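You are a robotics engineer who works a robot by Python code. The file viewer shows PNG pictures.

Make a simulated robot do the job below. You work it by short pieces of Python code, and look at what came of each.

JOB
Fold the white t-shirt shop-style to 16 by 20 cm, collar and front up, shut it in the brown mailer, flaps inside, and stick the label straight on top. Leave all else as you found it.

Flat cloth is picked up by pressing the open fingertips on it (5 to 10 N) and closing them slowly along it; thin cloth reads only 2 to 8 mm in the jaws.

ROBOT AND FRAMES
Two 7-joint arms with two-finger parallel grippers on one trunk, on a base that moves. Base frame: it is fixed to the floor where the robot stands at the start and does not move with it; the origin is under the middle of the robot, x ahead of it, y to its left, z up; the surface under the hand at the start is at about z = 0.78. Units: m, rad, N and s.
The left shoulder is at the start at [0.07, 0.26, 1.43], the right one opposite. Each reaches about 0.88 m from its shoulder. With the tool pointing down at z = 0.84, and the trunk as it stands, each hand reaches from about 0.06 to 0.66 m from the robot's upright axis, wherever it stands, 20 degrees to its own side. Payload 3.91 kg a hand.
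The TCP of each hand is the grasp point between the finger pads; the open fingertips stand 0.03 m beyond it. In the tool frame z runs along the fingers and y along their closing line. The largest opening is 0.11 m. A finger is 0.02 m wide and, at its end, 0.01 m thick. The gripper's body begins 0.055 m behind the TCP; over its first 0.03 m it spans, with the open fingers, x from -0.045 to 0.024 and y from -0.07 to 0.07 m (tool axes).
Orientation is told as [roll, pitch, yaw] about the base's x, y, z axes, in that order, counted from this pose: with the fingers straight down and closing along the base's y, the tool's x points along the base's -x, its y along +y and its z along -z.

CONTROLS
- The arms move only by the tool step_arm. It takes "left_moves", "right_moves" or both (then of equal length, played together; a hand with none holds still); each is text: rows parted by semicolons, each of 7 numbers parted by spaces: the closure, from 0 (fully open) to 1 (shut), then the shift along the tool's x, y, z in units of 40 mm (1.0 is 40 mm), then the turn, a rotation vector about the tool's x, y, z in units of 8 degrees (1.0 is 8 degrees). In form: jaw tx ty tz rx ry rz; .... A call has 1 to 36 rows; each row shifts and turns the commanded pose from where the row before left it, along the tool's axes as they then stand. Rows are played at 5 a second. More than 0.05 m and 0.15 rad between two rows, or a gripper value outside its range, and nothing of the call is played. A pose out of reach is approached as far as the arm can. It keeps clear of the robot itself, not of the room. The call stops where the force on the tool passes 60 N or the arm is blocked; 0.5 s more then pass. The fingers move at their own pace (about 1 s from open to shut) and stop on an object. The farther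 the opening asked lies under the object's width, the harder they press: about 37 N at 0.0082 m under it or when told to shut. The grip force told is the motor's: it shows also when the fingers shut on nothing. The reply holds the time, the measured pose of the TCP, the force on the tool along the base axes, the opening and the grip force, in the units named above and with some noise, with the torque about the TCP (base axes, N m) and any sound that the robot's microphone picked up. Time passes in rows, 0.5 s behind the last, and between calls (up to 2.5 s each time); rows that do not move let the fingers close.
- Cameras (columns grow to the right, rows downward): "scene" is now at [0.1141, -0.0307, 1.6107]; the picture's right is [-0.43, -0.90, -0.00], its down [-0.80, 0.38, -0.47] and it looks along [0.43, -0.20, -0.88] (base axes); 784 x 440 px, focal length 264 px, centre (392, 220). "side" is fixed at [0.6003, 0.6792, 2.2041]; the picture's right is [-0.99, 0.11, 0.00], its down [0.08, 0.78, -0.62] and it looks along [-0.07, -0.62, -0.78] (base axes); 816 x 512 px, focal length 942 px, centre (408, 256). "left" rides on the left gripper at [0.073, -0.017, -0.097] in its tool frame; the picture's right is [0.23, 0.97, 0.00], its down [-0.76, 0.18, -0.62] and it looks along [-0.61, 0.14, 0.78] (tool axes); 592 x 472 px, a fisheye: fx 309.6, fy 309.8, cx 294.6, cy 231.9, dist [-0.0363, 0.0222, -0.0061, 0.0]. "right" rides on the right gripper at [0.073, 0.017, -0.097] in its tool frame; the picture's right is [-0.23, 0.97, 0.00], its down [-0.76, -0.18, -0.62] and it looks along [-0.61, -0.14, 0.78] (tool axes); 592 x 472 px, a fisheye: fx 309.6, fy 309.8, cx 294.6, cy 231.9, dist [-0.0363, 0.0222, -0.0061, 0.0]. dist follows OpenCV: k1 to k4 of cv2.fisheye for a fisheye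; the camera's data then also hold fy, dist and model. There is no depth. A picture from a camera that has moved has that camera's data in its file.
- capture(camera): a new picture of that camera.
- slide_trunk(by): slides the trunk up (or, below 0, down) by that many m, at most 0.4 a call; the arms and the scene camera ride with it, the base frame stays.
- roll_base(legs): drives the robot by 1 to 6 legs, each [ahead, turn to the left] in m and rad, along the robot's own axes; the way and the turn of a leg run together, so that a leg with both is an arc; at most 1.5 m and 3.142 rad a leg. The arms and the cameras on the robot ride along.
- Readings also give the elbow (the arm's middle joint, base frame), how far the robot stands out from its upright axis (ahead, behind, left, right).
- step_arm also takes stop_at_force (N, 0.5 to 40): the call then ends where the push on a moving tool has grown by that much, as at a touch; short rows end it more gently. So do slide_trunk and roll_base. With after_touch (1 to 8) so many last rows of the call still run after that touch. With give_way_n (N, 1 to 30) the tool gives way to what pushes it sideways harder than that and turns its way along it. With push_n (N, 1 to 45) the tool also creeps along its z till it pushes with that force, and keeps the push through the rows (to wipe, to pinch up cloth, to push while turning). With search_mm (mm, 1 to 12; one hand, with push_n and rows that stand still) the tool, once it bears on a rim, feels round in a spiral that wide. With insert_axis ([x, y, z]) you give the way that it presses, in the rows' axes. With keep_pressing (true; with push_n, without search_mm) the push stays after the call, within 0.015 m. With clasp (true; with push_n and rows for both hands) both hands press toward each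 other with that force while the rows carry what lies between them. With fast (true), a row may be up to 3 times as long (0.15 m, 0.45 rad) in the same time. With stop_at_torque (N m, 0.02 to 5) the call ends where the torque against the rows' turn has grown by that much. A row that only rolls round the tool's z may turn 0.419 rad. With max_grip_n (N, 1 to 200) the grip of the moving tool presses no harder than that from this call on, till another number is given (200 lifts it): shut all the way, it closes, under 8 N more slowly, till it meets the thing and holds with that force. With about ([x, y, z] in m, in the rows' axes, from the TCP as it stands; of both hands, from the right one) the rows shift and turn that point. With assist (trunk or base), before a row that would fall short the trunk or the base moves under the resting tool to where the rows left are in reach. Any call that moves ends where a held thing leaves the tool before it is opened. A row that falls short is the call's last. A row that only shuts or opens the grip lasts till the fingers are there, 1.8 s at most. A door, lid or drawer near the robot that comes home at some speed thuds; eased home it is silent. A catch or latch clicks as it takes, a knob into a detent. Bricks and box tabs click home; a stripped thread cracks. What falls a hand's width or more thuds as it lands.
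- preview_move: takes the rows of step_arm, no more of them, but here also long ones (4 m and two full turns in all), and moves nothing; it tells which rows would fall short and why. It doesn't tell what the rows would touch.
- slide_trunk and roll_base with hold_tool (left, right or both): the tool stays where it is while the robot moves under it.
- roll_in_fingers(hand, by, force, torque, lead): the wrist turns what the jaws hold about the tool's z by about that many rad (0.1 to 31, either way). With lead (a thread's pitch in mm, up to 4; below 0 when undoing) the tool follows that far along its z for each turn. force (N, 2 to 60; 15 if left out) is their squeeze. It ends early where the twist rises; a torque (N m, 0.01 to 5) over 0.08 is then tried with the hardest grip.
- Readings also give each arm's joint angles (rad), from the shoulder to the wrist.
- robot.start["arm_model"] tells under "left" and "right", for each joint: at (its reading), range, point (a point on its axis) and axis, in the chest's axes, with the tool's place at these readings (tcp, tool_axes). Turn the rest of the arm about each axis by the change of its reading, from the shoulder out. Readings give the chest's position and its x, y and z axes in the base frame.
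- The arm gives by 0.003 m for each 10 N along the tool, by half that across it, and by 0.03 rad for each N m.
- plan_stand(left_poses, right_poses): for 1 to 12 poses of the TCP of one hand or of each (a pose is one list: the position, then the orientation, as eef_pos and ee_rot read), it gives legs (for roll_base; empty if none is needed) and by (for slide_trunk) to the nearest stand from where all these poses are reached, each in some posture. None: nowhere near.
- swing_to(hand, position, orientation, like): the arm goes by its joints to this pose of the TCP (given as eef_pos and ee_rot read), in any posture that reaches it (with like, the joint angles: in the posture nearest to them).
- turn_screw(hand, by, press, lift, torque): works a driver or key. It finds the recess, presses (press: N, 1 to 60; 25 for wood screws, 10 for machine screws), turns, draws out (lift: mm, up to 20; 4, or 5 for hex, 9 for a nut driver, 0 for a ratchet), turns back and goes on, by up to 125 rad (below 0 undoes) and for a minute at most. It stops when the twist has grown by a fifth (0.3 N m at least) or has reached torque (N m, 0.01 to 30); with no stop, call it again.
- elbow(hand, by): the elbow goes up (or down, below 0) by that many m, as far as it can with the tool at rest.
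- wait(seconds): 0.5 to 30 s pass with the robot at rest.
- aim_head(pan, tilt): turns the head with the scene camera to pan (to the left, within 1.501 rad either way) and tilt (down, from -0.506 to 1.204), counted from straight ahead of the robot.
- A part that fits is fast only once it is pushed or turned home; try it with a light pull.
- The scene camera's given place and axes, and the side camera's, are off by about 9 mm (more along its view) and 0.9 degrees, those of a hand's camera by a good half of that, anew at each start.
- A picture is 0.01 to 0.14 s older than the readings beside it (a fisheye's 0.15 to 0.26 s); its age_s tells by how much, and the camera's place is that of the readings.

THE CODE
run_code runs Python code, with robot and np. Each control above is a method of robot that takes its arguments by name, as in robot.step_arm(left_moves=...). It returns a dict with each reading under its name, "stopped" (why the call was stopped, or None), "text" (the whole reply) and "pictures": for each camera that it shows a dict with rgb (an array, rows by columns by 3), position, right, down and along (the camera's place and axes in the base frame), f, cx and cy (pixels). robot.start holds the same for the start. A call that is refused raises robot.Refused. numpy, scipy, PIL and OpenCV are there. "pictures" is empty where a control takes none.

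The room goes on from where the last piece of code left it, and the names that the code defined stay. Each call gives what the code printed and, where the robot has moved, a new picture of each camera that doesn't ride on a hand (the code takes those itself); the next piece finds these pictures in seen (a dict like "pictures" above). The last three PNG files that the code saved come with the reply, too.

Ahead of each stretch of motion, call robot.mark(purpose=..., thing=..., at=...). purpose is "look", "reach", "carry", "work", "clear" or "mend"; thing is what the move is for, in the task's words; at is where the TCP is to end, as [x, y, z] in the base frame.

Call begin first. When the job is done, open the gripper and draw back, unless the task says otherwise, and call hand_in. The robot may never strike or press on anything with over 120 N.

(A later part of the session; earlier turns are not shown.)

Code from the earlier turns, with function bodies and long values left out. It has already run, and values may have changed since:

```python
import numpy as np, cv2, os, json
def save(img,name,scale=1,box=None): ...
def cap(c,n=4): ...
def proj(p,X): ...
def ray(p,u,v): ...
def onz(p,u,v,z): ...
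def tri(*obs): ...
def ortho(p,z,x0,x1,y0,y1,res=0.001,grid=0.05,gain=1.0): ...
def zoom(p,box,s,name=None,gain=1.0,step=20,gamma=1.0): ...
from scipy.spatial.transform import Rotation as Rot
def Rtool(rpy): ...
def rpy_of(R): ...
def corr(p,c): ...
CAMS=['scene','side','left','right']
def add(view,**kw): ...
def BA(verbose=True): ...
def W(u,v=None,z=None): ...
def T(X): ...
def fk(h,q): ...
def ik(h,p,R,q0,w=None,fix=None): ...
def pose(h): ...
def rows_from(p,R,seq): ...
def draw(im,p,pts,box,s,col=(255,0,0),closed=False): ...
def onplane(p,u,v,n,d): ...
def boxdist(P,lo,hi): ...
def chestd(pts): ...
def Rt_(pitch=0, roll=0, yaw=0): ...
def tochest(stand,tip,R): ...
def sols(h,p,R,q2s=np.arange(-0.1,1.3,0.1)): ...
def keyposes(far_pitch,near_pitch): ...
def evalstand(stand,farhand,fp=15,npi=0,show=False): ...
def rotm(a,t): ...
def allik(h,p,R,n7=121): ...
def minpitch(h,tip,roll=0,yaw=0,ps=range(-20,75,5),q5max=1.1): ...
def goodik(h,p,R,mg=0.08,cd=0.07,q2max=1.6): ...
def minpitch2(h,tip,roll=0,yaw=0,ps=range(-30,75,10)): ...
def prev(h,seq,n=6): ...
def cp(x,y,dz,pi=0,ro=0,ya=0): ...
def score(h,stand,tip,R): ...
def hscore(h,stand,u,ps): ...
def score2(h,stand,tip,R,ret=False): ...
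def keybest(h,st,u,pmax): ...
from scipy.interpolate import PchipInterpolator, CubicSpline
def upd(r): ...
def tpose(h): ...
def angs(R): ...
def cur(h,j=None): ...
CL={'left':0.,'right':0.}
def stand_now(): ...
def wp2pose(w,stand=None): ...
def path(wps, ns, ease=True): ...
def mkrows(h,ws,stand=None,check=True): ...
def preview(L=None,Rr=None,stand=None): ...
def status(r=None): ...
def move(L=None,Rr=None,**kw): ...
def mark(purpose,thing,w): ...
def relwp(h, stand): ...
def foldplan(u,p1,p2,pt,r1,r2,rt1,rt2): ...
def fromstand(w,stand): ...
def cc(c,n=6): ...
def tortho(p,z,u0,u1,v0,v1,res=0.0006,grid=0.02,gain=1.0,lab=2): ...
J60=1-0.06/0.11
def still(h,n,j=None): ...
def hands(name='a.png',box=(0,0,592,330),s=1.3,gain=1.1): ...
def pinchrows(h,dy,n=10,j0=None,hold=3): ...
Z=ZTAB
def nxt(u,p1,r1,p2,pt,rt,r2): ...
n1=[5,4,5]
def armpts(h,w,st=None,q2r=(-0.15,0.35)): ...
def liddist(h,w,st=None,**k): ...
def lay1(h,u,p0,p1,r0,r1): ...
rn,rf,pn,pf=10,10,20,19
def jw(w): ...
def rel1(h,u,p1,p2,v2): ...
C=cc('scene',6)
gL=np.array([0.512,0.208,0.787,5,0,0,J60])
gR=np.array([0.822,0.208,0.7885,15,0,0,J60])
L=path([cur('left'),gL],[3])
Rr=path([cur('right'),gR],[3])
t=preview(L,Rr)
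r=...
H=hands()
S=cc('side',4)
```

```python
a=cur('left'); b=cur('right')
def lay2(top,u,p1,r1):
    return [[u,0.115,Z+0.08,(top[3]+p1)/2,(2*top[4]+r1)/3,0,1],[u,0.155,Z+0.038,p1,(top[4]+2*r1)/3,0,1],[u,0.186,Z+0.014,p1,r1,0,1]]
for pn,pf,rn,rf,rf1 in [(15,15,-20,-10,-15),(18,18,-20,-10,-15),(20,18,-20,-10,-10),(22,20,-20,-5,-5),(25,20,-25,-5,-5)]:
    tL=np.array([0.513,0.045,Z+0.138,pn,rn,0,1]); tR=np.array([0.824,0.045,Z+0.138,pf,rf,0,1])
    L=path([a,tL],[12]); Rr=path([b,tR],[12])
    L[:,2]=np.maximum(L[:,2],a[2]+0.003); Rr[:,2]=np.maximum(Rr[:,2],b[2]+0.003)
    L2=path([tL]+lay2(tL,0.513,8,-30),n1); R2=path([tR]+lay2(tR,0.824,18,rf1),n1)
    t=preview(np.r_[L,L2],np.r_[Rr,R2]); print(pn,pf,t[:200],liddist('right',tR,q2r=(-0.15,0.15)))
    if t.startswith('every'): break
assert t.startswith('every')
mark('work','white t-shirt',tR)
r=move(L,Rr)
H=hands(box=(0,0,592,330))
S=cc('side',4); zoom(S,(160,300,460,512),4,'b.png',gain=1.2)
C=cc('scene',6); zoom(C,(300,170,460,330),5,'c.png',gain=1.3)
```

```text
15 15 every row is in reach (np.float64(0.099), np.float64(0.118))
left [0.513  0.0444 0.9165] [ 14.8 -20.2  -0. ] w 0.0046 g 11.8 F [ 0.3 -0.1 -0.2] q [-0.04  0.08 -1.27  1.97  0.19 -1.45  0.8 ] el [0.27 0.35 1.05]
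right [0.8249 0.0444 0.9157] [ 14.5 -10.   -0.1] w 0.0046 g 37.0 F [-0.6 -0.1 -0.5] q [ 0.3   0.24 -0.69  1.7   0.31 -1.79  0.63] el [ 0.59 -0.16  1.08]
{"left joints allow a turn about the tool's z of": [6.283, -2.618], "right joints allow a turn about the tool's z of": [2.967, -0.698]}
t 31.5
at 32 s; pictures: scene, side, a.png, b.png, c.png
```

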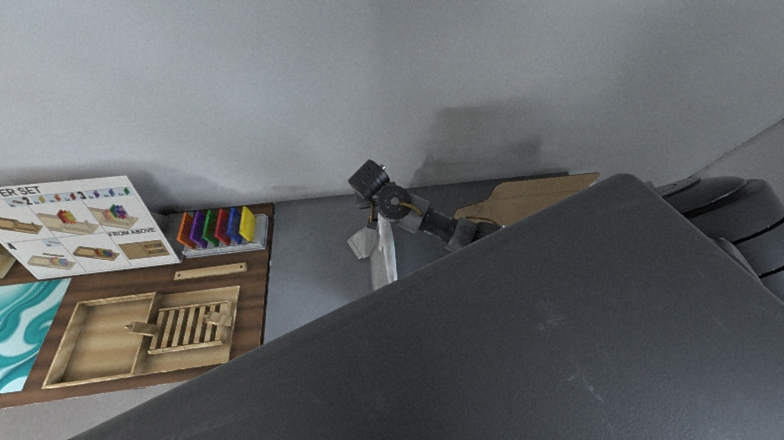

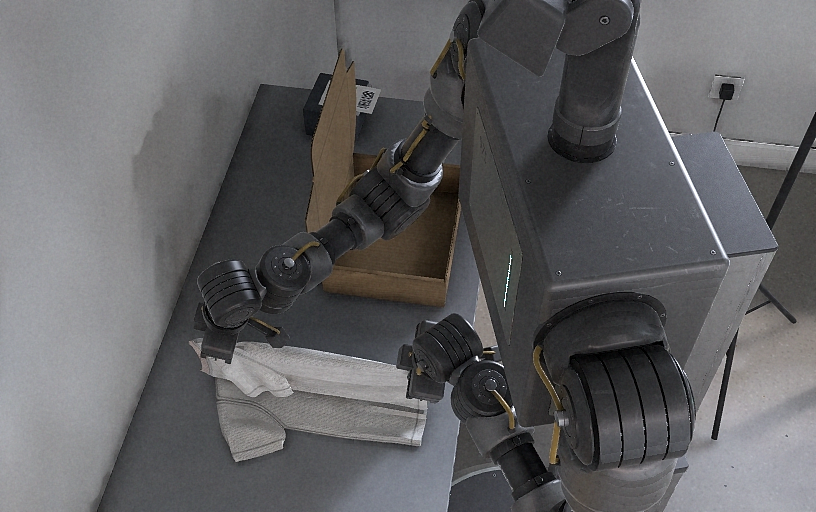

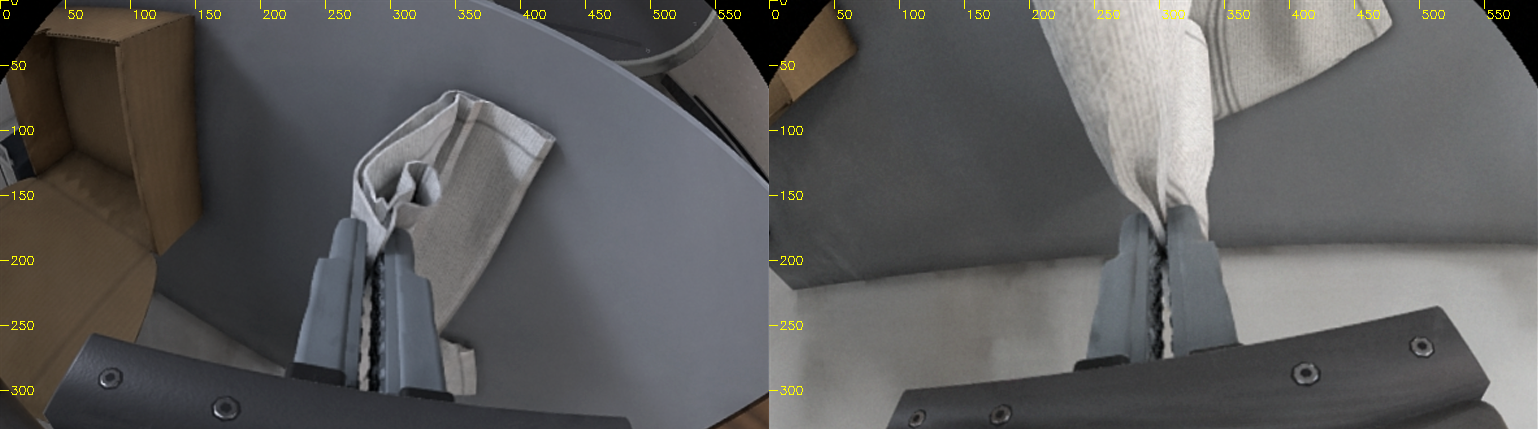

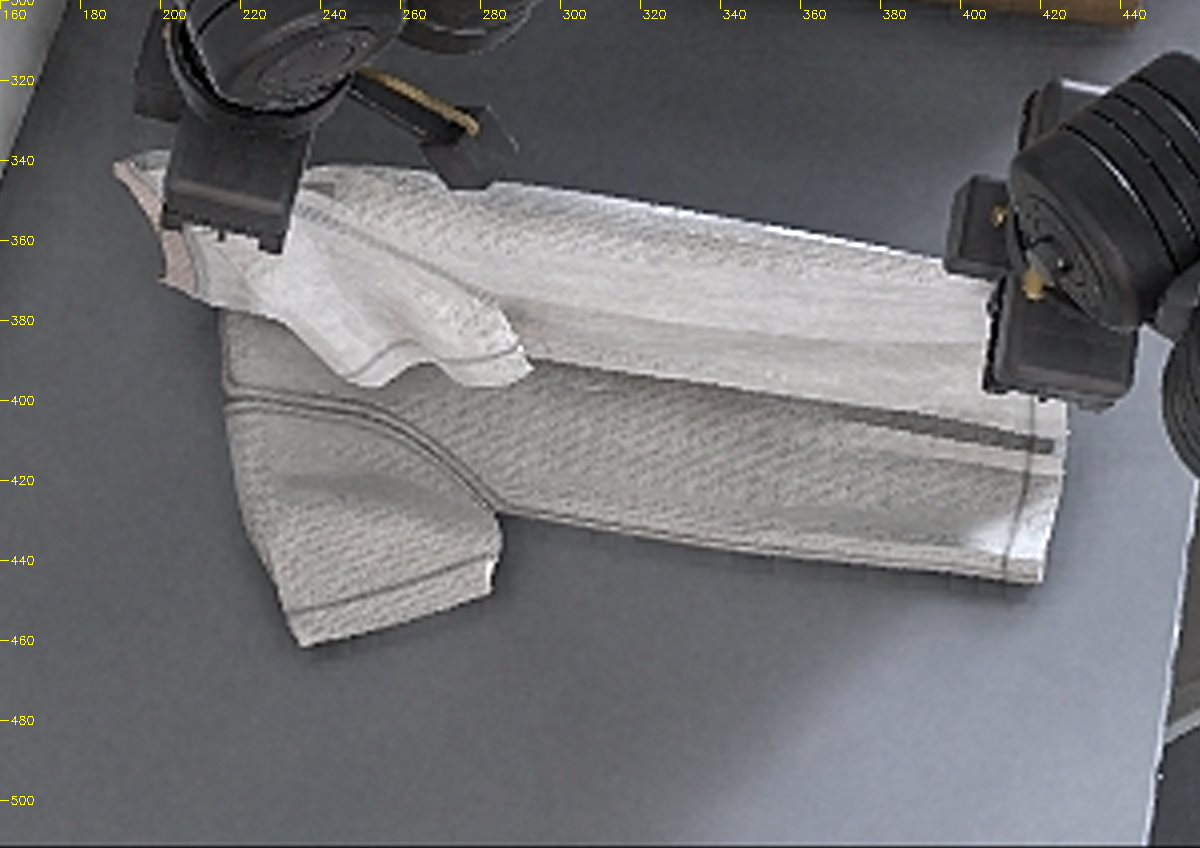

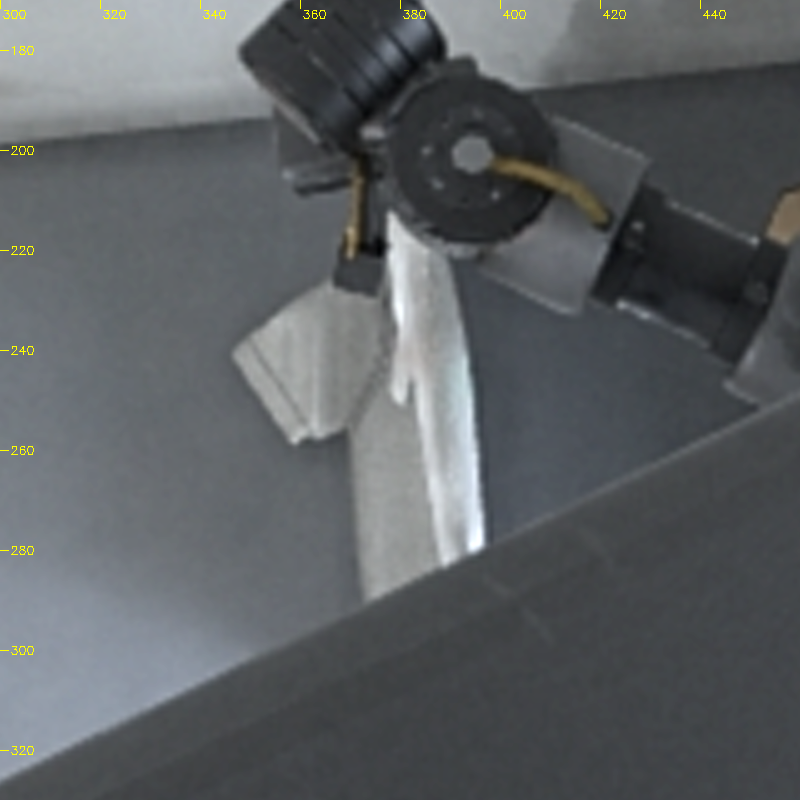

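```python
for n,uv in dict(hem=(420.5,445),mid=(350,439),ap=(285,428),tip=(235.5,461)).items(): print(n,np.round(T(onz(S,*uv,0.785)),3))
print(np.round(T(onz(H['left'],427,107,0.785)),3))
print('sleeve2',tri((S,252,396),(H['right'],333,18)), T(tri((S,252,396),(H['right'],333,18))[0]))
tL=cur('left'); tR=cur('right')
L=path([tL]+lay2(tL,0.513,8,-30),n1); Rr=path([tR]+lay2(tR,0.824,18,-15),n1)
print(preview(L,Rr))
```

```text
hem [0.492 0.099 0.785]
mid [0.608 0.107 0.785]
ap [0.718 0.105 0.785]
tip [0.783 0.175 0.785]
[0.495 0.101 0.785]
sleeve2 (array([ 0.77037442, -0.14604797,  0.80151752]), array([0.0019, 0.0019])) [0.78149837 0.06377346 0.80151752]
every row is in reach
at 32 s; pictures: scene, side
```

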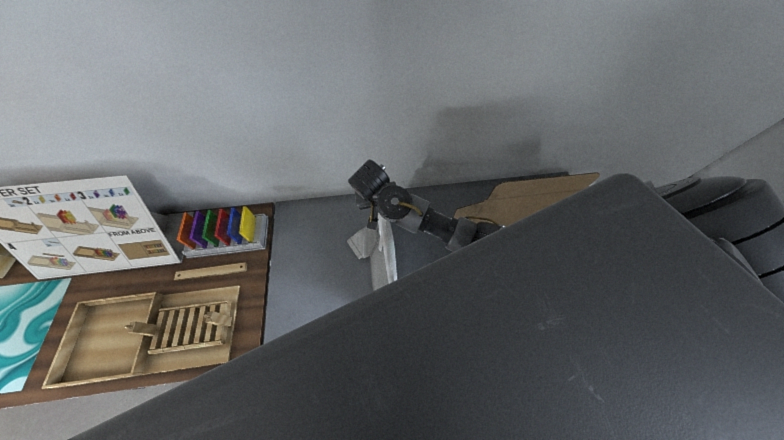

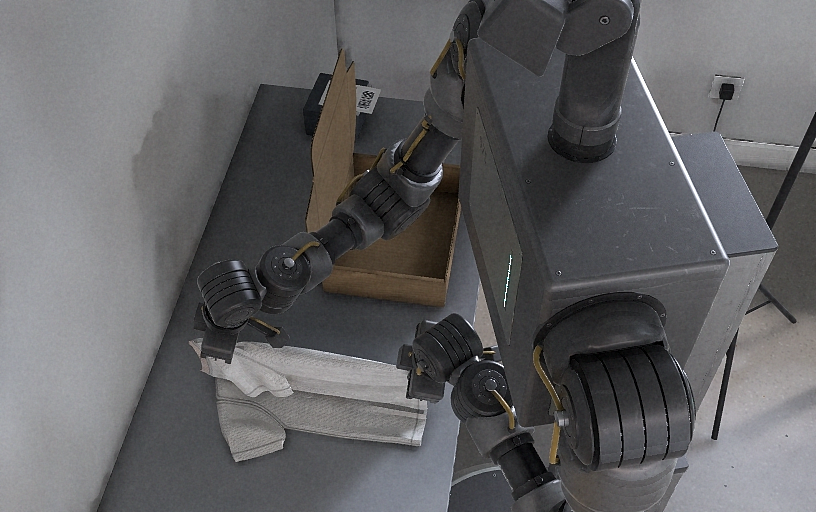

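```python
def lay2(top,u,p1,r1):
    return [[u,0.108,Z+0.082,(top[3]+p1)/2,(2*top[4]+r1)/3,0,1],[u,0.146,Z+0.038,p1,(top[4]+2*r1)/3,0,1],[u,0.181,Z+0.013,p1,r1,0,1]]
L=path([tL]+lay2(tL,0.513,8,-30),n1); Rr=path([tR]+lay2(tR,0.824,18,-15),n1)
t=preview(L,Rr); print(t); assert t.startswith('every')
mark('work','white t-shirt',Rr[-1])
r=move(L,Rr)
H=hands(box=(0,0,592,330))
S=cc('side',4); C=cc('scene',6)
save(np.hstack([tortho(p,0.788,0.46,0.91,0.0,0.28,res=0.0008) for p in(S,C,H['left'],H['right'])]),'b.png')
```

```text
every row is in reach
left [0.5126 0.1813 0.7944] [  8.1 -29.5   0.1] w 0.0046 g 11.7 F [ 0.3 -0.   0.2] q [-0.22  0.03 -0.25  1.64 -1.1  -1.01  1.02] el [0.22 0.34 1.05]
right [0.824  0.1794 0.7934] [ 17.9 -15.3  -0.2] w 0.0046 g 37.0 F [-0.5 -0.2  0.4] q [ 0.51 -0.14 -0.92  0.8   0.3  -1.34  0.87] el [ 0.6  -0.    1.12]
{"left joints allow a turn about the tool's z of": [5.411, -0.698], "right joints allow a turn about the tool's z of": [0.349, -5.585]}
t 36.2
at 36 s; pictures: scene, side, a.png, b.png
```

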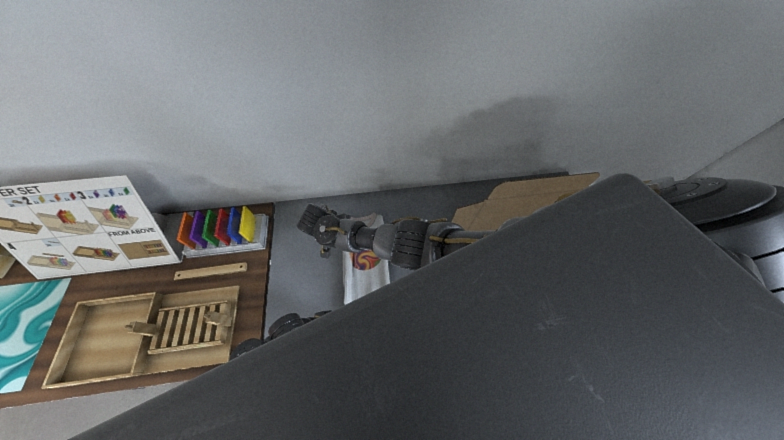

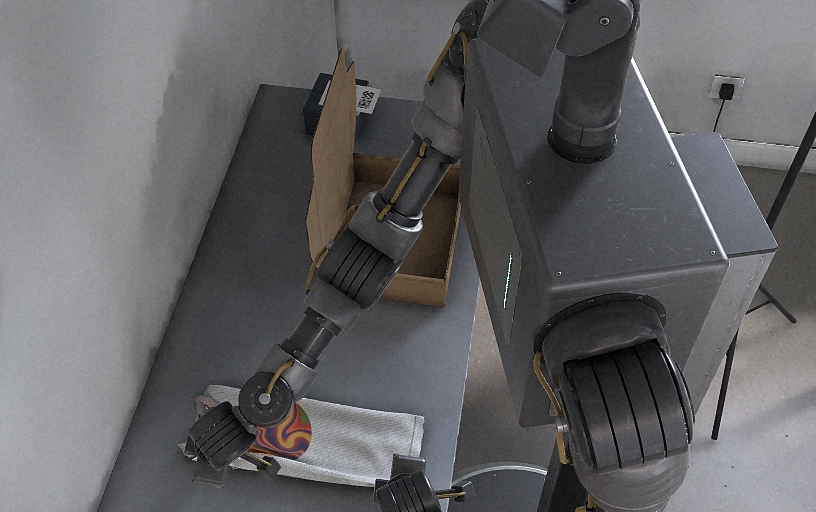

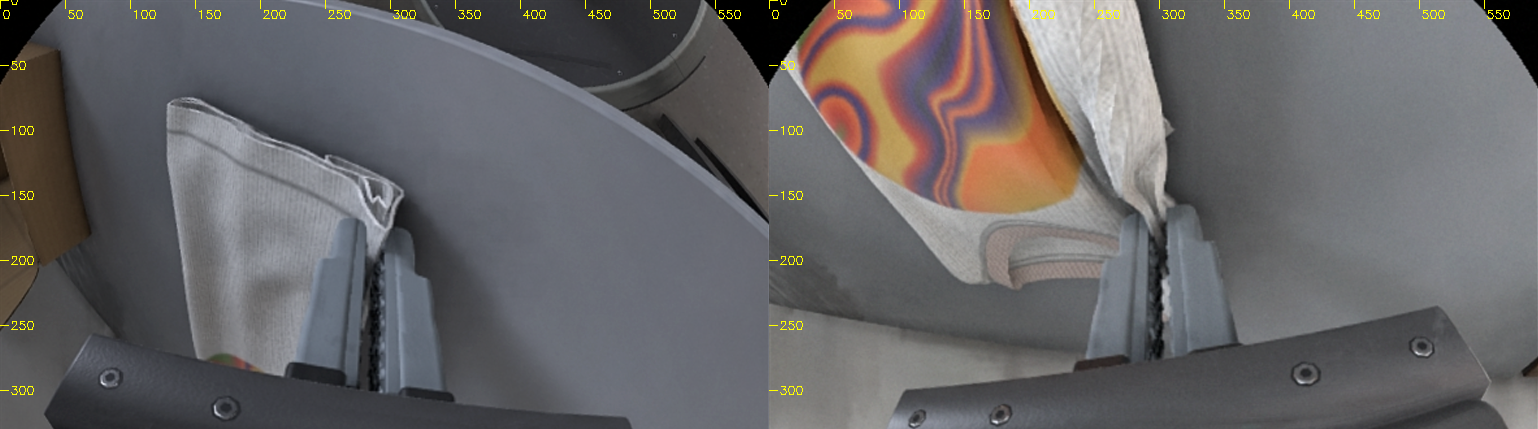

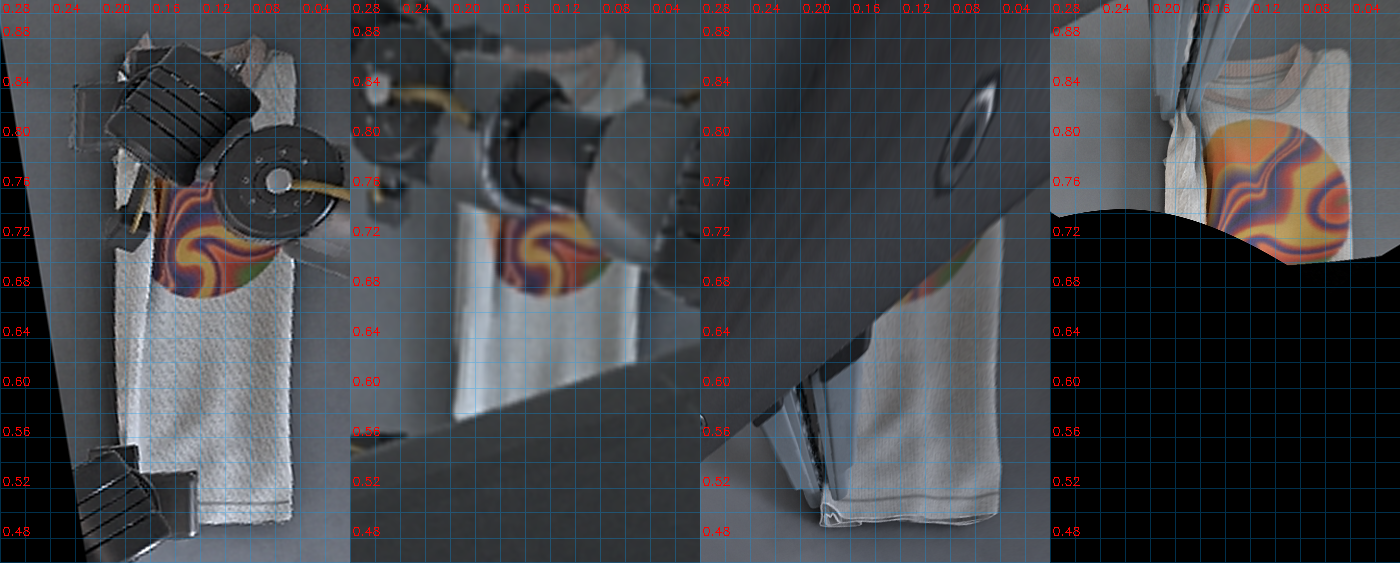

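```python
UM=0.68
def relL(tilt): return [cur('left'),[0.5125,0.192,Z+0.016,8,-22,0,jw(0.024)],[0.5125,0.215,Z+0.024,8,-15,0,jw(0.03)],[0.515,0.225,Z+0.065,8,-10,-8,jw(0.045)],[0.57,0.225,Z+0.07,5,-tilt,-50,J60],[UM,0.181,Z+0.06,0,-tilt,-90,J60]]
def relR(tilt): return [cur('right'),[0.824,0.191,Z+0.014,18,-9,0,jw(0.026)],[0.824,0.213,Z+0.022,18,-2,0,jw(0.03)],[0.82,0.205,Z+0.065,18,3,8,jw(0.045)],[0.76,0.09,Z+0.07,10,8,50,J60],[UM,0.069,Z+0.06,0,tilt,90,J60]]
for tilt in (10,14,18):
    L=path(relL(tilt),[3,3,3,7,8]); Rr=path(relR(tilt),[3,3,3,7,8])
    ex=lambda w:[w+[0,0,-0.055,0,0,0,0],w+[0.04,0,0.0,10,0,0,0],w+[0.09,0,0.06,25,0,0,0],w+[0.13,0,0.12,40,0,0,0],w+[0.13,0,0.21,50,0,0,0]]
    print(tilt,preview(L,Rr)[:250]); print('   ',preview(np.r_[L,ex(L[-1])],np.r_[Rr,ex(Rr[-1])])[:350])
```

```text
10 left hand would fall short: row 20, 21, 22, 23, 24 (row 20: the arm would meet the robot's body; short by 0.021 m and 0.105 rad; the last pose is in reach with the trunk moved by -0.25 m; with assist the robot looks for a place from which the rows ar
    left hand would fall short: row 20, 21, 22, 23, 24, 25, 26, 27 (row 20: the arm would meet the robot's body; short by 0.021 m and 0.105 rad; the last pose is in reach with the trunk moved by -0.05 m; with assist the robot looks for a place from which the rows are in reach)
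14 left hand would fall short: row 18, 19, 20, 21, 22, 23, 24 (row 18: the arm would meet the robot's body; short by 0.009 m and 0.052 rad; the last pose is in reach with the trunk moved by -0.25 m; with assist the robot looks for a place from which the
    left hand would fall short: row 18, 19, 20, 21, 22, 23, 24, 25, 26, 27, 28, 29 (row 18: the arm would meet the robot's body; short by 0.009 m and 0.052 rad; the last pose is in reach with the trunk moved by -0.05 m; with assist the robot looks for a place from which the rows are in reach)
18 left hand would fall short: row 16, 17, 18, 19, 20, 21, 22, 23, 24 (row 16: the arm would meet the robot's body; short by 0.009 m and 0.087 rad; the last pose is in reach with the trunk moved by -0.25 m; with assist the robot looks for a place from w
    left hand would fall short: row 16, 17, 18, 19, 20, 21, 22, 23, 24, 25, 26, 27, 28, 29 (row 16: the arm would meet the robot's body; short by 0.009 m and 0.087 rad; the last pose is in reach with the trunk moved by -0.05 m; with assist the robot looks for a place from which the rows are in reach)
at 36 s; pictures: scene, side
```

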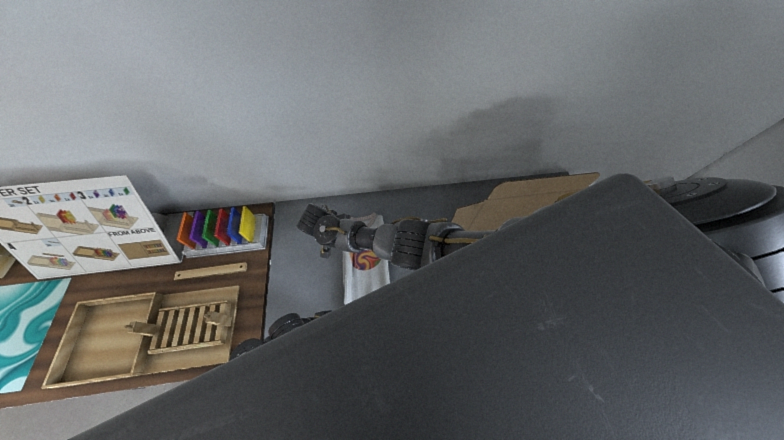

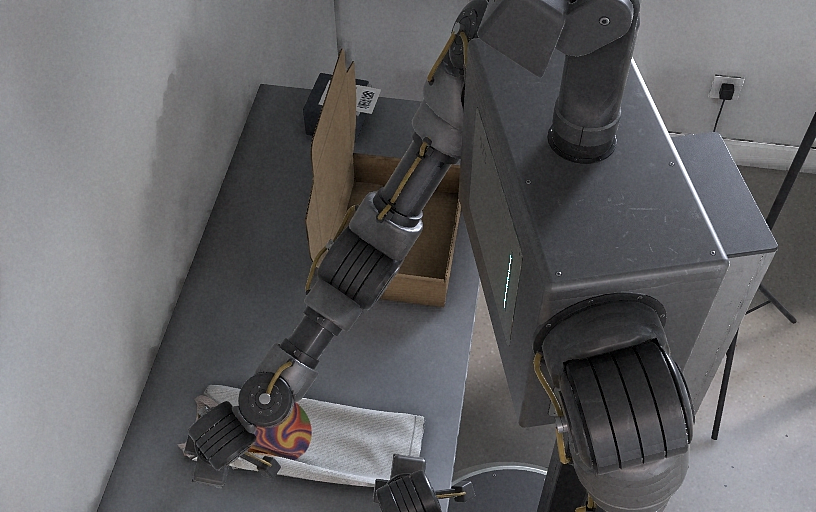

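```python
s0=stand_now(); print(s0)
def rel2(tilt,st,pp=0):
    eL=fromstand([UM,0.181,Z+0.06,pp,-tilt,-90,J60],st); eR=fromstand([UM,0.069,Z+0.06,pp,tilt,90,J60],st)
    a=relL(tilt)[:4]; b=relR(tilt)[:4]
    return path(a+[eL],[3,3,3,14]),path(b+[[0.77,0.16,Z+0.07,10,8,55,J60],eR],[3,3,3,7,7])
def ex(v,ro,ya,st):
    ws=[[UM,v,Z+0.005,0,ro,ya,1],[UM+0.03,v,Z+0.005,0,ro,ya,1],[UM+0.08,v,Z+0.055,12,ro,ya,1],[UM+0.125,v,Z+0.11,25,ro,ya,1],[UM+0.14,v,Z+0.17,35,ro,ya,1],[UM+0.13,v,Z+0.22,42,ro,ya,1],[UM+0.12,v,Z+0.27,50,ro,ya,1]]
    return np.array([fromstand(w,st) for w in ws])
for hd in (5.6,2):
  for tilt in (5,8,12):
    st=(s0[0],s0[1],hd,s0[3]); L,Rr=rel2(tilt,st)
    print(hd,tilt,preview(np.r_[L,ex(0.181,-tilt,-90,st)],np.r_[Rr,ex(0.069,tilt,90,st)]).replace('with assist the robot looks for a place from which the rows are in reach','')[:400])
```

```text
(np.float64(0.2871307279420872), np.float64(0.0872831889394921), np.float64(18.455247328706083), np.float64(1.43))
5.6 5 every row is in reach
5.6 8 every row is in reach
5.6 12 left hand would fall short: row 19, 20, 21, 22, 23, 24, 25, 26, 27 (row 19: the arm would meet the robot's body; short by 0.013 m and 0.105 rad; another posture of the arm reaches the last pose; )
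right hand would fall short: row 22, 23 (row 22: the arm would meet the robot's body; short by 0.01 m and 0.087 rad; another posture of the arm reaches the last pose; )
2 5 every row is in reach
2 8 every row is in reach
2 12 left hand would fall short: row 21, 22, 23, 24, 25, 26, 27, 28 (row 21: the arm would meet the robot's body; short by 0.008 m and 0.052 rad; another posture of the arm reaches the last pose; )
at 36 s; pictures: scene, side
```

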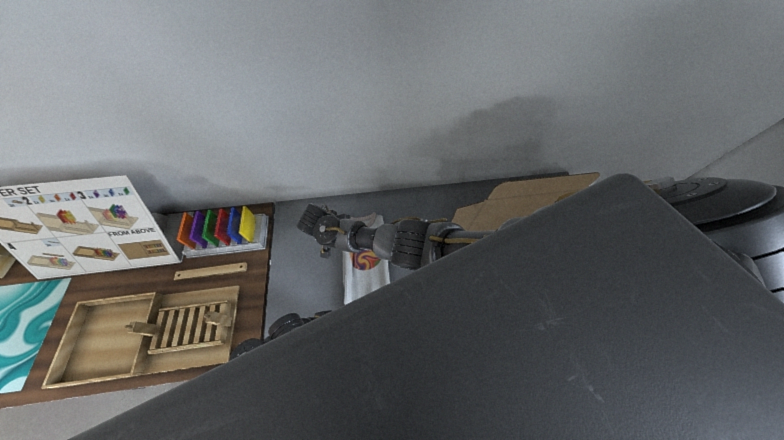

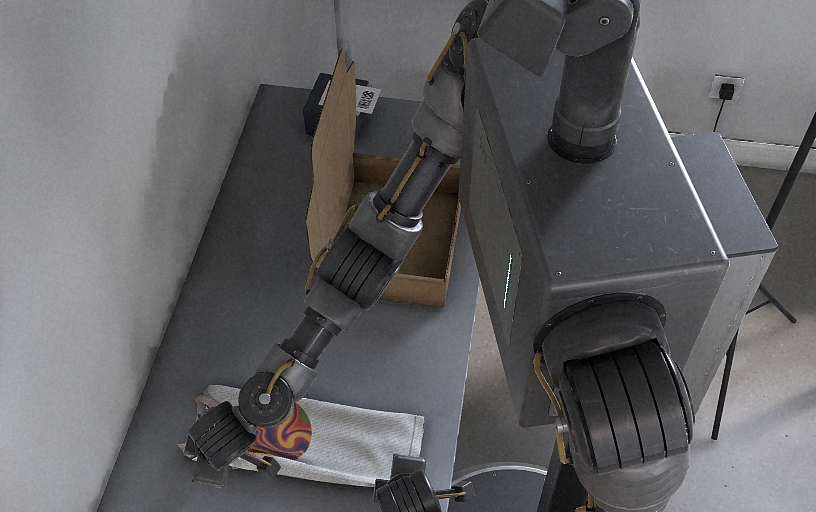

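```python
TILT=6.5; st=(s0[0],s0[1],4.0,s0[3]); L,Rr=rel2(TILT,st)
t=preview(L,Rr); print(t); assert t.startswith('every')
mark('clear','white t-shirt',Rr[-1])
r=move(L,Rr)
Ha={c:cc(c,4) for c in CAMS}
mark('reach','white t-shirt',[UM,0.069,Z+0.06,0,TILT,90,J60])
r=upd(robot.roll_base(legs=[[0,np.radians(4.0-stand_now()[2])]])); status(r); print(stand_now())
H=hands(box=(0,0,592,330))
S=cc('side',4); C=cc('scene',6)
save(np.hstack([tortho(p,0.79,0.46,0.91,0.0,0.28,res=0.0008) for p in(S,C,Ha['side'],Ha['scene'])]),'b.png')
save(np.hstack([tortho(p,0.79,0.46,0.91,0.0,0.28,res=0.0008) for p in(H['left'],H['right'],Ha['left'],Ha['right'])]),'c.png')
```

```text
every row is in reach
Traceback (most recent call last):
  File "code36", line 5, in <module>
    r=move(L,Rr)
  File "code14", line 54, in move
    if Rr is not None: kw['right_moves']=mkrows('right',Rr)
                                         ~~~~~~^^^^^^^^^^^^
  File "code14", line 36, in mkrows
    assert d<0.0499 and an<0.1499,(h,i,d,an)
           ^^^^^^^^^^^^^^^^^^^^^^
AssertionError: ('right', 17, np.float64(0.015722775001555257), 0.1619723655976604)
at 36 s; pictures: scene, side
```

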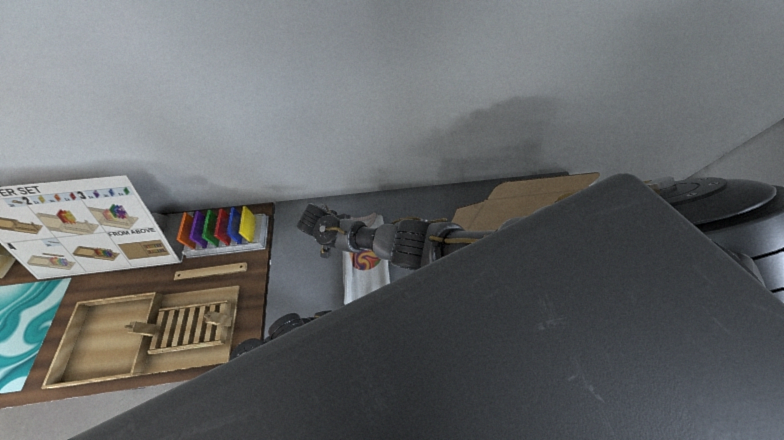

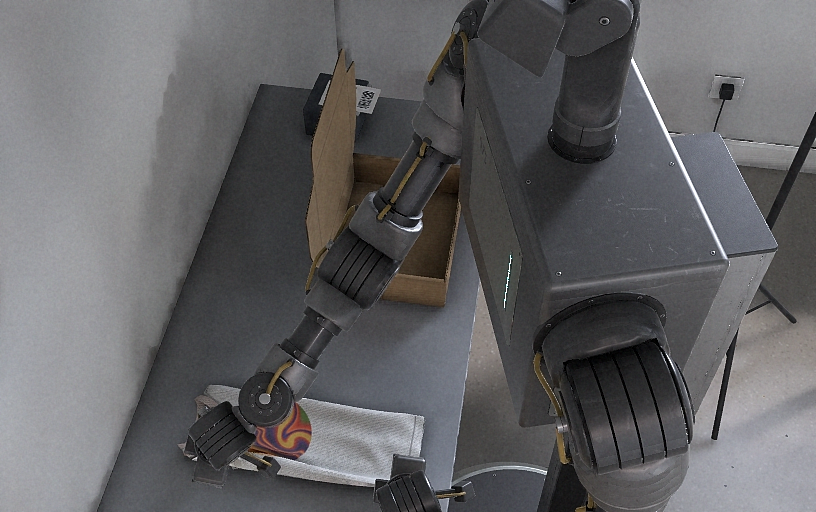

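```python
def rel2(tilt,st,pp=0):
    eL=fromstand([UM,0.181,Z+0.06,pp,-tilt,-90,J60],st); eR=fromstand([UM,0.069,Z+0.06,pp,tilt,90,J60],st)
    a=relL(tilt)[:4]; b=relR(tilt)[:4]
    return path(a+[eL],[3,3,3,15]),path(b+[[0.77,0.16,Z+0.07,10,8,60,J60],eR],[3,3,3,7,8])
L,Rr=rel2(TILT,st)
t=preview(L,Rr); print(t); assert t.startswith('every')
mark('clear','white t-shirt',Rr[-1])
r=move(L,Rr)
Ha={c:cc(c,4) for c in CAMS}
mark('reach','white t-shirt',[UM,0.069,Z+0.06,0,TILT,90,J60])
r=upd(robot.roll_base(legs=[[0,float(np.radians(4.0-stand_now()[2]))]])); status(r); print(stand_now())
H=hands(box=(0,0,592,330))
S=cc('side',4); C=cc('scene',6)
save(np.hstack([tortho(p,0.79,0.46,0.91,0.0,0.28,res=0.0008) for p in(S,C,Ha['side'],Ha['scene'])]),'b.png')
save(np.hstack([tortho(p,0.79,0.46,0.91,0.0,0.28,res=0.0008) for p in(H['left'],H['right'],Ha['left'],Ha['right'])]),'c.png')
```

```text
every row is in reach
Traceback (most recent call last):
  File "code37", line 9, in <module>
    r=move(L,Rr)
  File "code14", line 54, in move
    if Rr is not None: kw['right_moves']=mkrows('right',Rr)
                                         ~~~~~~^^^^^^^^^^^^
  File "code14", line 36, in mkrows
    assert d<0.0499 and an<0.1499,(h,i,d,an)
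           ^^^^^^^^^^^^^^^^^^^^^^
AssertionError: ('right', 13, np.float64(0.011277801472716134), 0.15178521059038003)
at 36 s; pictures: scene, side
```

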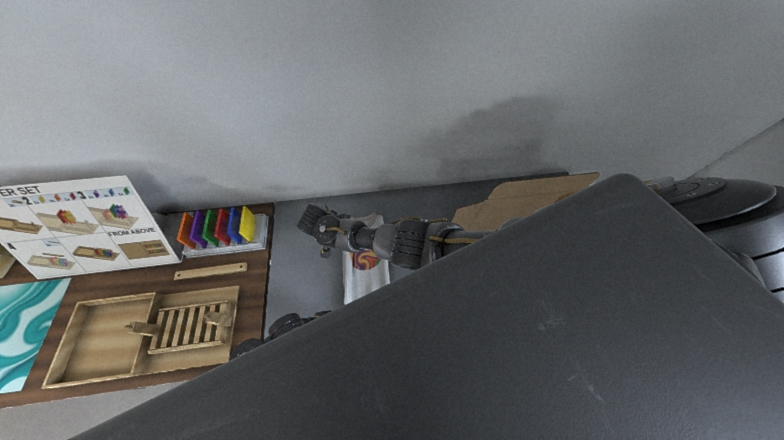

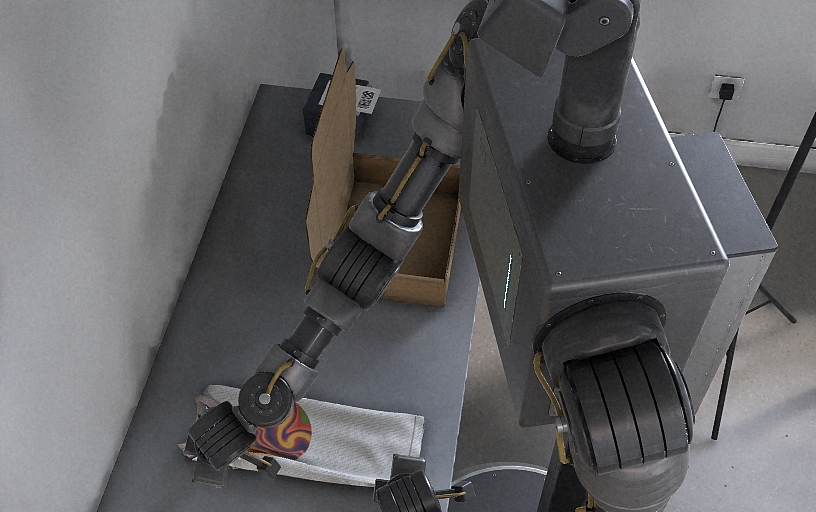

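```python
def path2(Lw,Rw,ns,nsR=None,dmax=0.047,amax=0.142):
    # like path for both hands (either may be None), slowed where a row would be too long
    fs=[]; Tn=sum(ns)
    for wps,n in((Lw,ns),(Rw,nsR or ns)):
        if wps is None: fs.append(None); continue
        t=np.r_[0,np.cumsum(n)].astype(float); assert abs(t[-1]-Tn)<1e-9; Y=np.array(wps,float)
        fs.append(PchipInterpolator(np.r_[-1,t,t[-1]+1],np.r_[Y[:1],Y,Y[-1:]]))
    tt=np.linspace(0,Tn,int(Tn*8)+1); ds=np.diff(tt)
    for f in fs:
        if f is None: continue
        Ps=[wp2pose(w) for w in f(tt)]
        d=np.array([np.linalg.norm(b[0]-a[0]) for a,b in zip(Ps,Ps[1:])]); an=np.array([Rot.from_matrix(a[1].T@b[1]).magnitude() for a,b in zip(Ps,Ps[1:])])
        ds=np.maximum(ds,np.maximum(d/dmax,an/amax))
    s=np.r_[0,np.cumsum(ds)]; N=int(np.ceil(s[-1]-1e-6)); ts=np.interp(np.linspace(0,s[-1],N+1)[1:],s,tt)
    return [None if f is None else f(ts) for f in fs]
eL=fromstand([UM,0.181,Z+0.06,0,-TILT,-90,J60],st); eR=fromstand([UM,0.069,Z+0.06,0,TILT,90,J60],st)
L,Rr=path2(relL(TILT)[:4]+[eL],relR(TILT)[:4]+[[0.77,0.16,Z+0.07,10,8,58,J60],eR],[3,3,3,14],[3,3,3,7,7]); print(len(L))
t=preview(L,Rr); print(t); assert t.startswith('every')
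mark('clear','white t-shirt',Rr[-1])
r=move(L,Rr)
Ha={c:cc(c,4) for c in CAMS}
mark('reach','white t-shirt',[UM,0.069,Z+0.06,0,TILT,90,J60])
r=upd(robot.roll_base(legs=[[0,float(np.radians(4.0-stand_now()[2]))]])); status(r); print(stand_now())
H=hands(box=(0,0,592,330))
S=cc('side',4); C=cc('scene',6)
save(np.hstack([tortho(p,0.79,0.46,0.91,0.0,0.28,res=0.0008) for p in(S,C,Ha['side'],Ha['scene'])]),'b.png')
save(np.hstack([tortho(p,0.79,0.46,0.91,0.0,0.28,res=0.0008) for p in(H['left'],H['right'],Ha['left'],Ha['right'])]),'c.png')
```

```text
24
every row is in reach
left [0.6447 0.2755 0.8406] [  1.5  -6.6 -75.7] w 0.0583 g 0.1 F [-0.   0.1  0.1] q [ 0.04 -0.17 -0.18  1.58 -0.58 -1.65 -0.88] el [0.34 0.3  1.06]
right [0.672  0.1669 0.8401] [ -1.3   6.5 104.6] w 0.0586 g 0.0 F [0.1 0.1 0.1] q [ 0.04 -0.15 -0.26  1.57 -0.67 -1.62 -0.58] el [ 0.46 -0.06  1.06]
{"left joints allow a turn about the tool's z of": [0.0, -4.363], "right joints allow a turn about the tool's z of": [3.84, 0.0]}
t 42.8
left [0.6806 0.1792 0.8401] [ -0.2  -6.8 -90.3] w 0.0583 g 0.0 F [ 0.2 -0.   0.3] q [ 0.04 -0.17 -0.18  1.57 -0.58 -1.65 -0.88] el [0.39 0.28 1.06]
right [0.6794 0.0672 0.8401] [ 0.4  6.6 90. ] w 0.0586 g 0.1 F [0.1 0.2 0. ] q [ 0.04 -0.15 -0.25  1.58 -0.67 -1.62 -0.58] el [ 0.41 -0.1   1.06]
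t 44.2
(np.float64(0.28728717850461405), np.float64(0.08784490347685521), np.float64(3.79343372762317), np.float64(1.43))
at 44 s; pictures: scene, side, a.png, b.png, c.png
```

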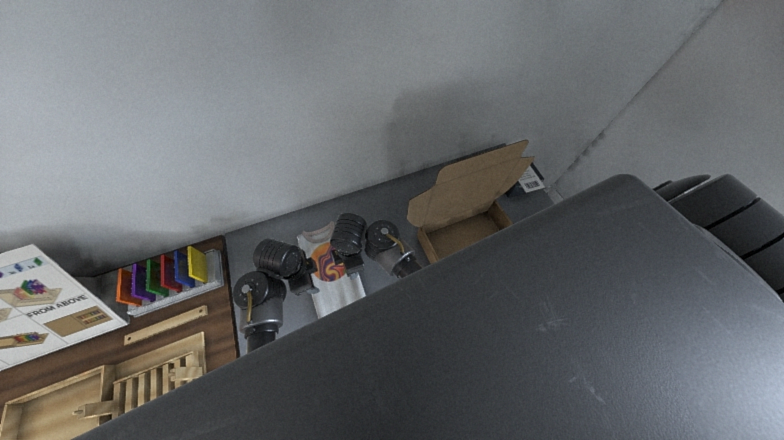

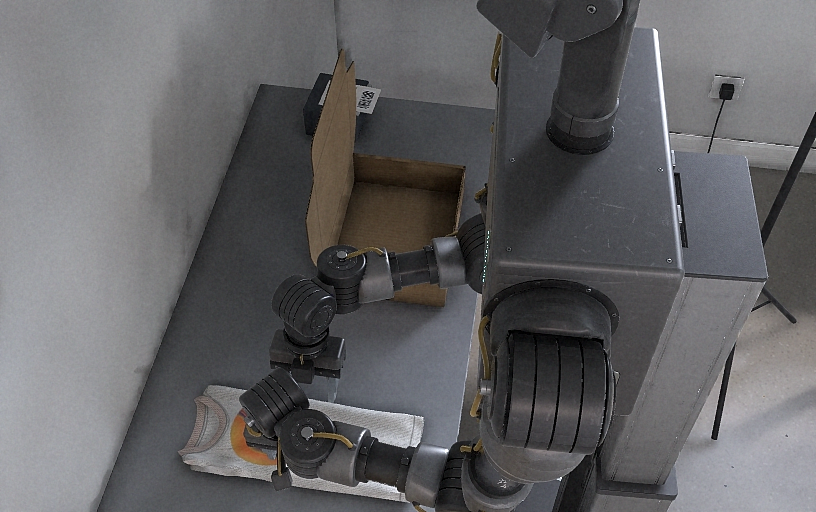

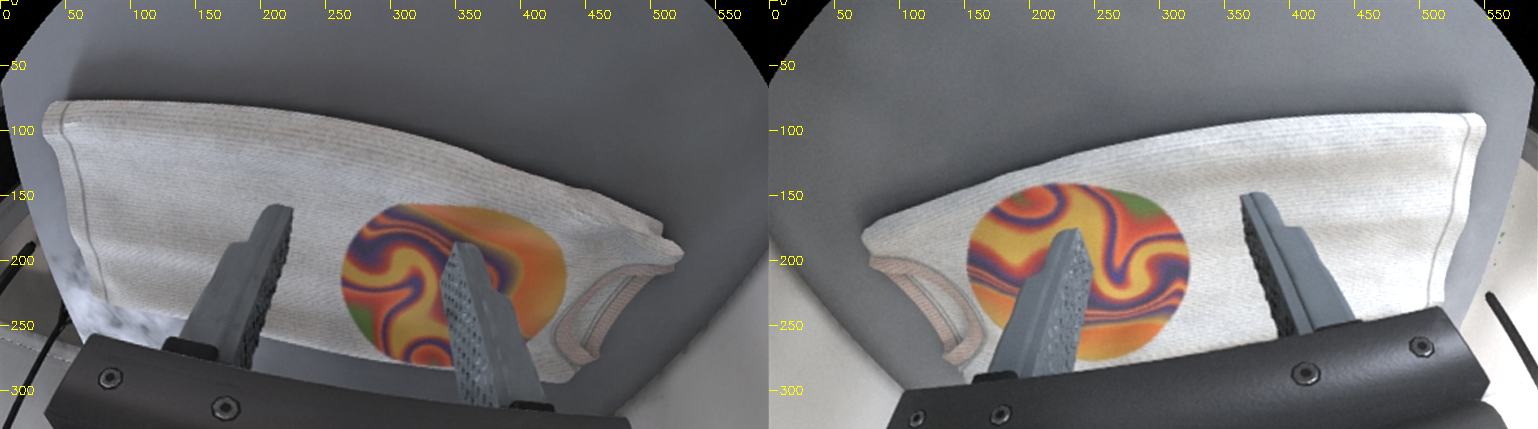

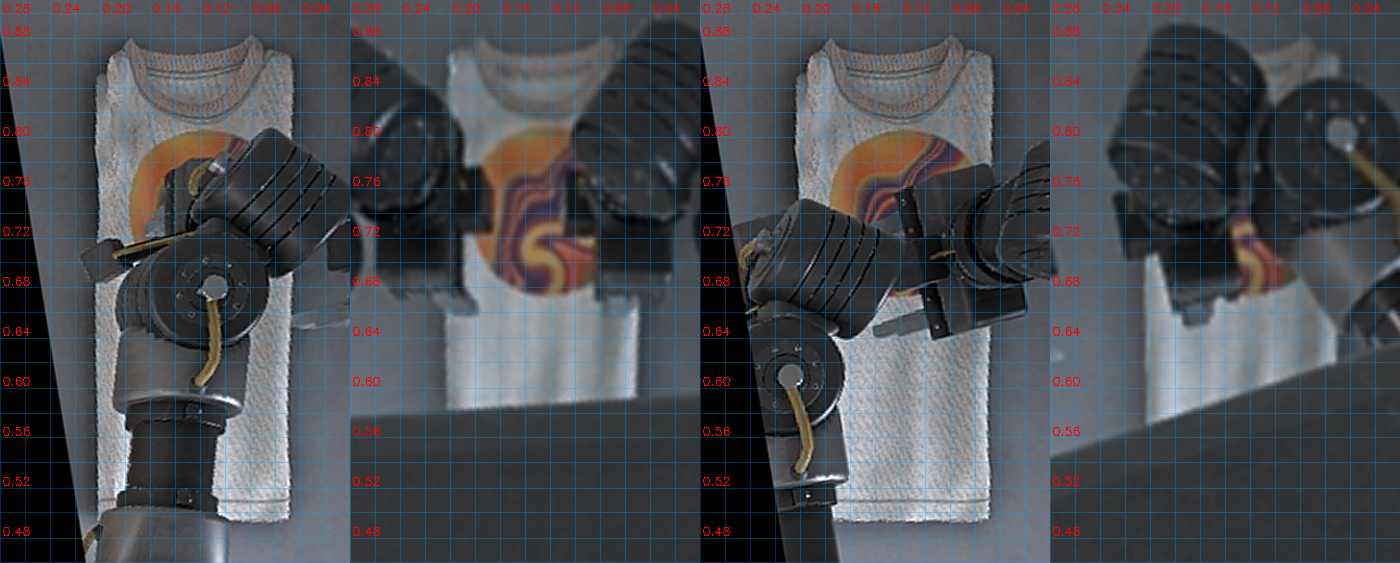

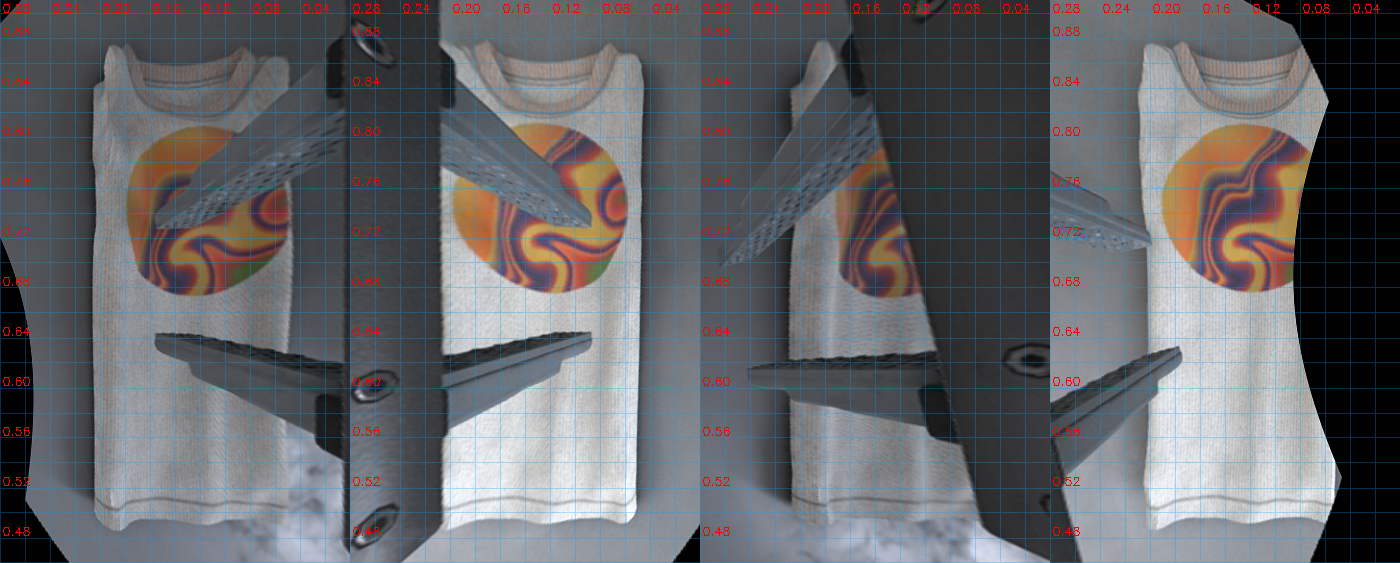

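```python
gL=np.array([UM,0.182,0.790,0,-TILT,-90,J60]); gR=np.array([UM,0.070,0.790,0,TILT,90,J60])
L,Rr=path2([cur('left'),gL],[cur('right'),gR],[4])
def lift3(g,pe=50):
    v,ro,ya=g[1],g[4],g[5]
    return [[UM+0.025,v,Z+0.005,0,ro,ya,1],[UM+0.095,v,Z+0.08,15,ro,ya,1],[UM+0.15,v,Z+0.16,30,ro,ya,1],[UM+0.14,v,Z+0.225,pe-8,ro,ya,1],[UM+0.10,v,Z+0.285,pe,ro,ya,1]]
for pe in (45,50,60):
    L2,R2=path2(lift3(gL,pe),lift3(gR,pe),[5,4,4,5])
    print(pe,preview(np.r_[L,L2],np.r_[Rr,R2])[:300])
t=preview(L,Rr); assert t.startswith('every')
mark('reach','white t-shirt',gR)
r=move(L,Rr)
mark('work','white t-shirt',gR+[0.025,0,-0.005,0,0,0,0])
r=upd(robot.step_arm(left_moves=still('left',5)+'; '+pinchrows('left',0.025,hold=2),right_moves=still('right',5)+'; '+pinchrows('right',-0.025,hold=2),push_n=8)); CL.update(left=1.,right=1.); status(r)
H=hands()
C=cc('scene',6); zoom(C,(260,200,400,330),6,'b.png',gain=1.2)
```

```text
45 every row is in reach
50 every row is in reach
60 every row is in reach
left [0.6795 0.1823 0.7904] [ -0.2  -6.2 -89.8] w 0.0583 g 0.0 F [0.2 0.1 0.6] q [ 0.08 -0.08 -0.3   1.41 -0.52 -1.47 -0.81] el [0.4  0.32 1.06]
right [0.6803 0.0692 0.7896] [-0.2  6.5 90. ] w 0.0586 g 0.2 F [0.2 0.5 0.6] q [ 0.1  -0.07 -0.39  1.39 -0.6  -1.43 -0.52] el [ 0.44 -0.13  1.06]
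{"left joints allow a turn about the tool's z of": [4.363, -1.745], "right joints allow a turn about the tool's z of": [1.571, -4.538]}
t 45.3
left [0.704  0.1813 0.7856] [ -0.2  -6.3 -89.9] w 0.0079 g 19.3 F [-2.  -0.2  8.2] q [ 0.15 -0.09 -0.3   1.3  -0.51 -1.43 -0.82] el [0.43 0.31 1.06]
right [0.7038 0.0712 0.7854] [ 0.2  6.5 90. ] w 0.0072 g 20.0 F [-1.9  0.5  7.6] q [ 0.17 -0.07 -0.39  1.29 -0.58 -1.39 -0.53] el [ 0.46 -0.12  1.06]
{'left_mean force': [-2.03, 0.22, 8.25], 'right_mean force': [-1.59, 1.08, 8.02], "left joints allow a turn about the tool's z of": [4.363, -1.222], "right joints allow a turn about the tool's z of": [1.047, -4.538]}
t 49.1
at 49 s; pictures: scene, side, a.png, b.png
```

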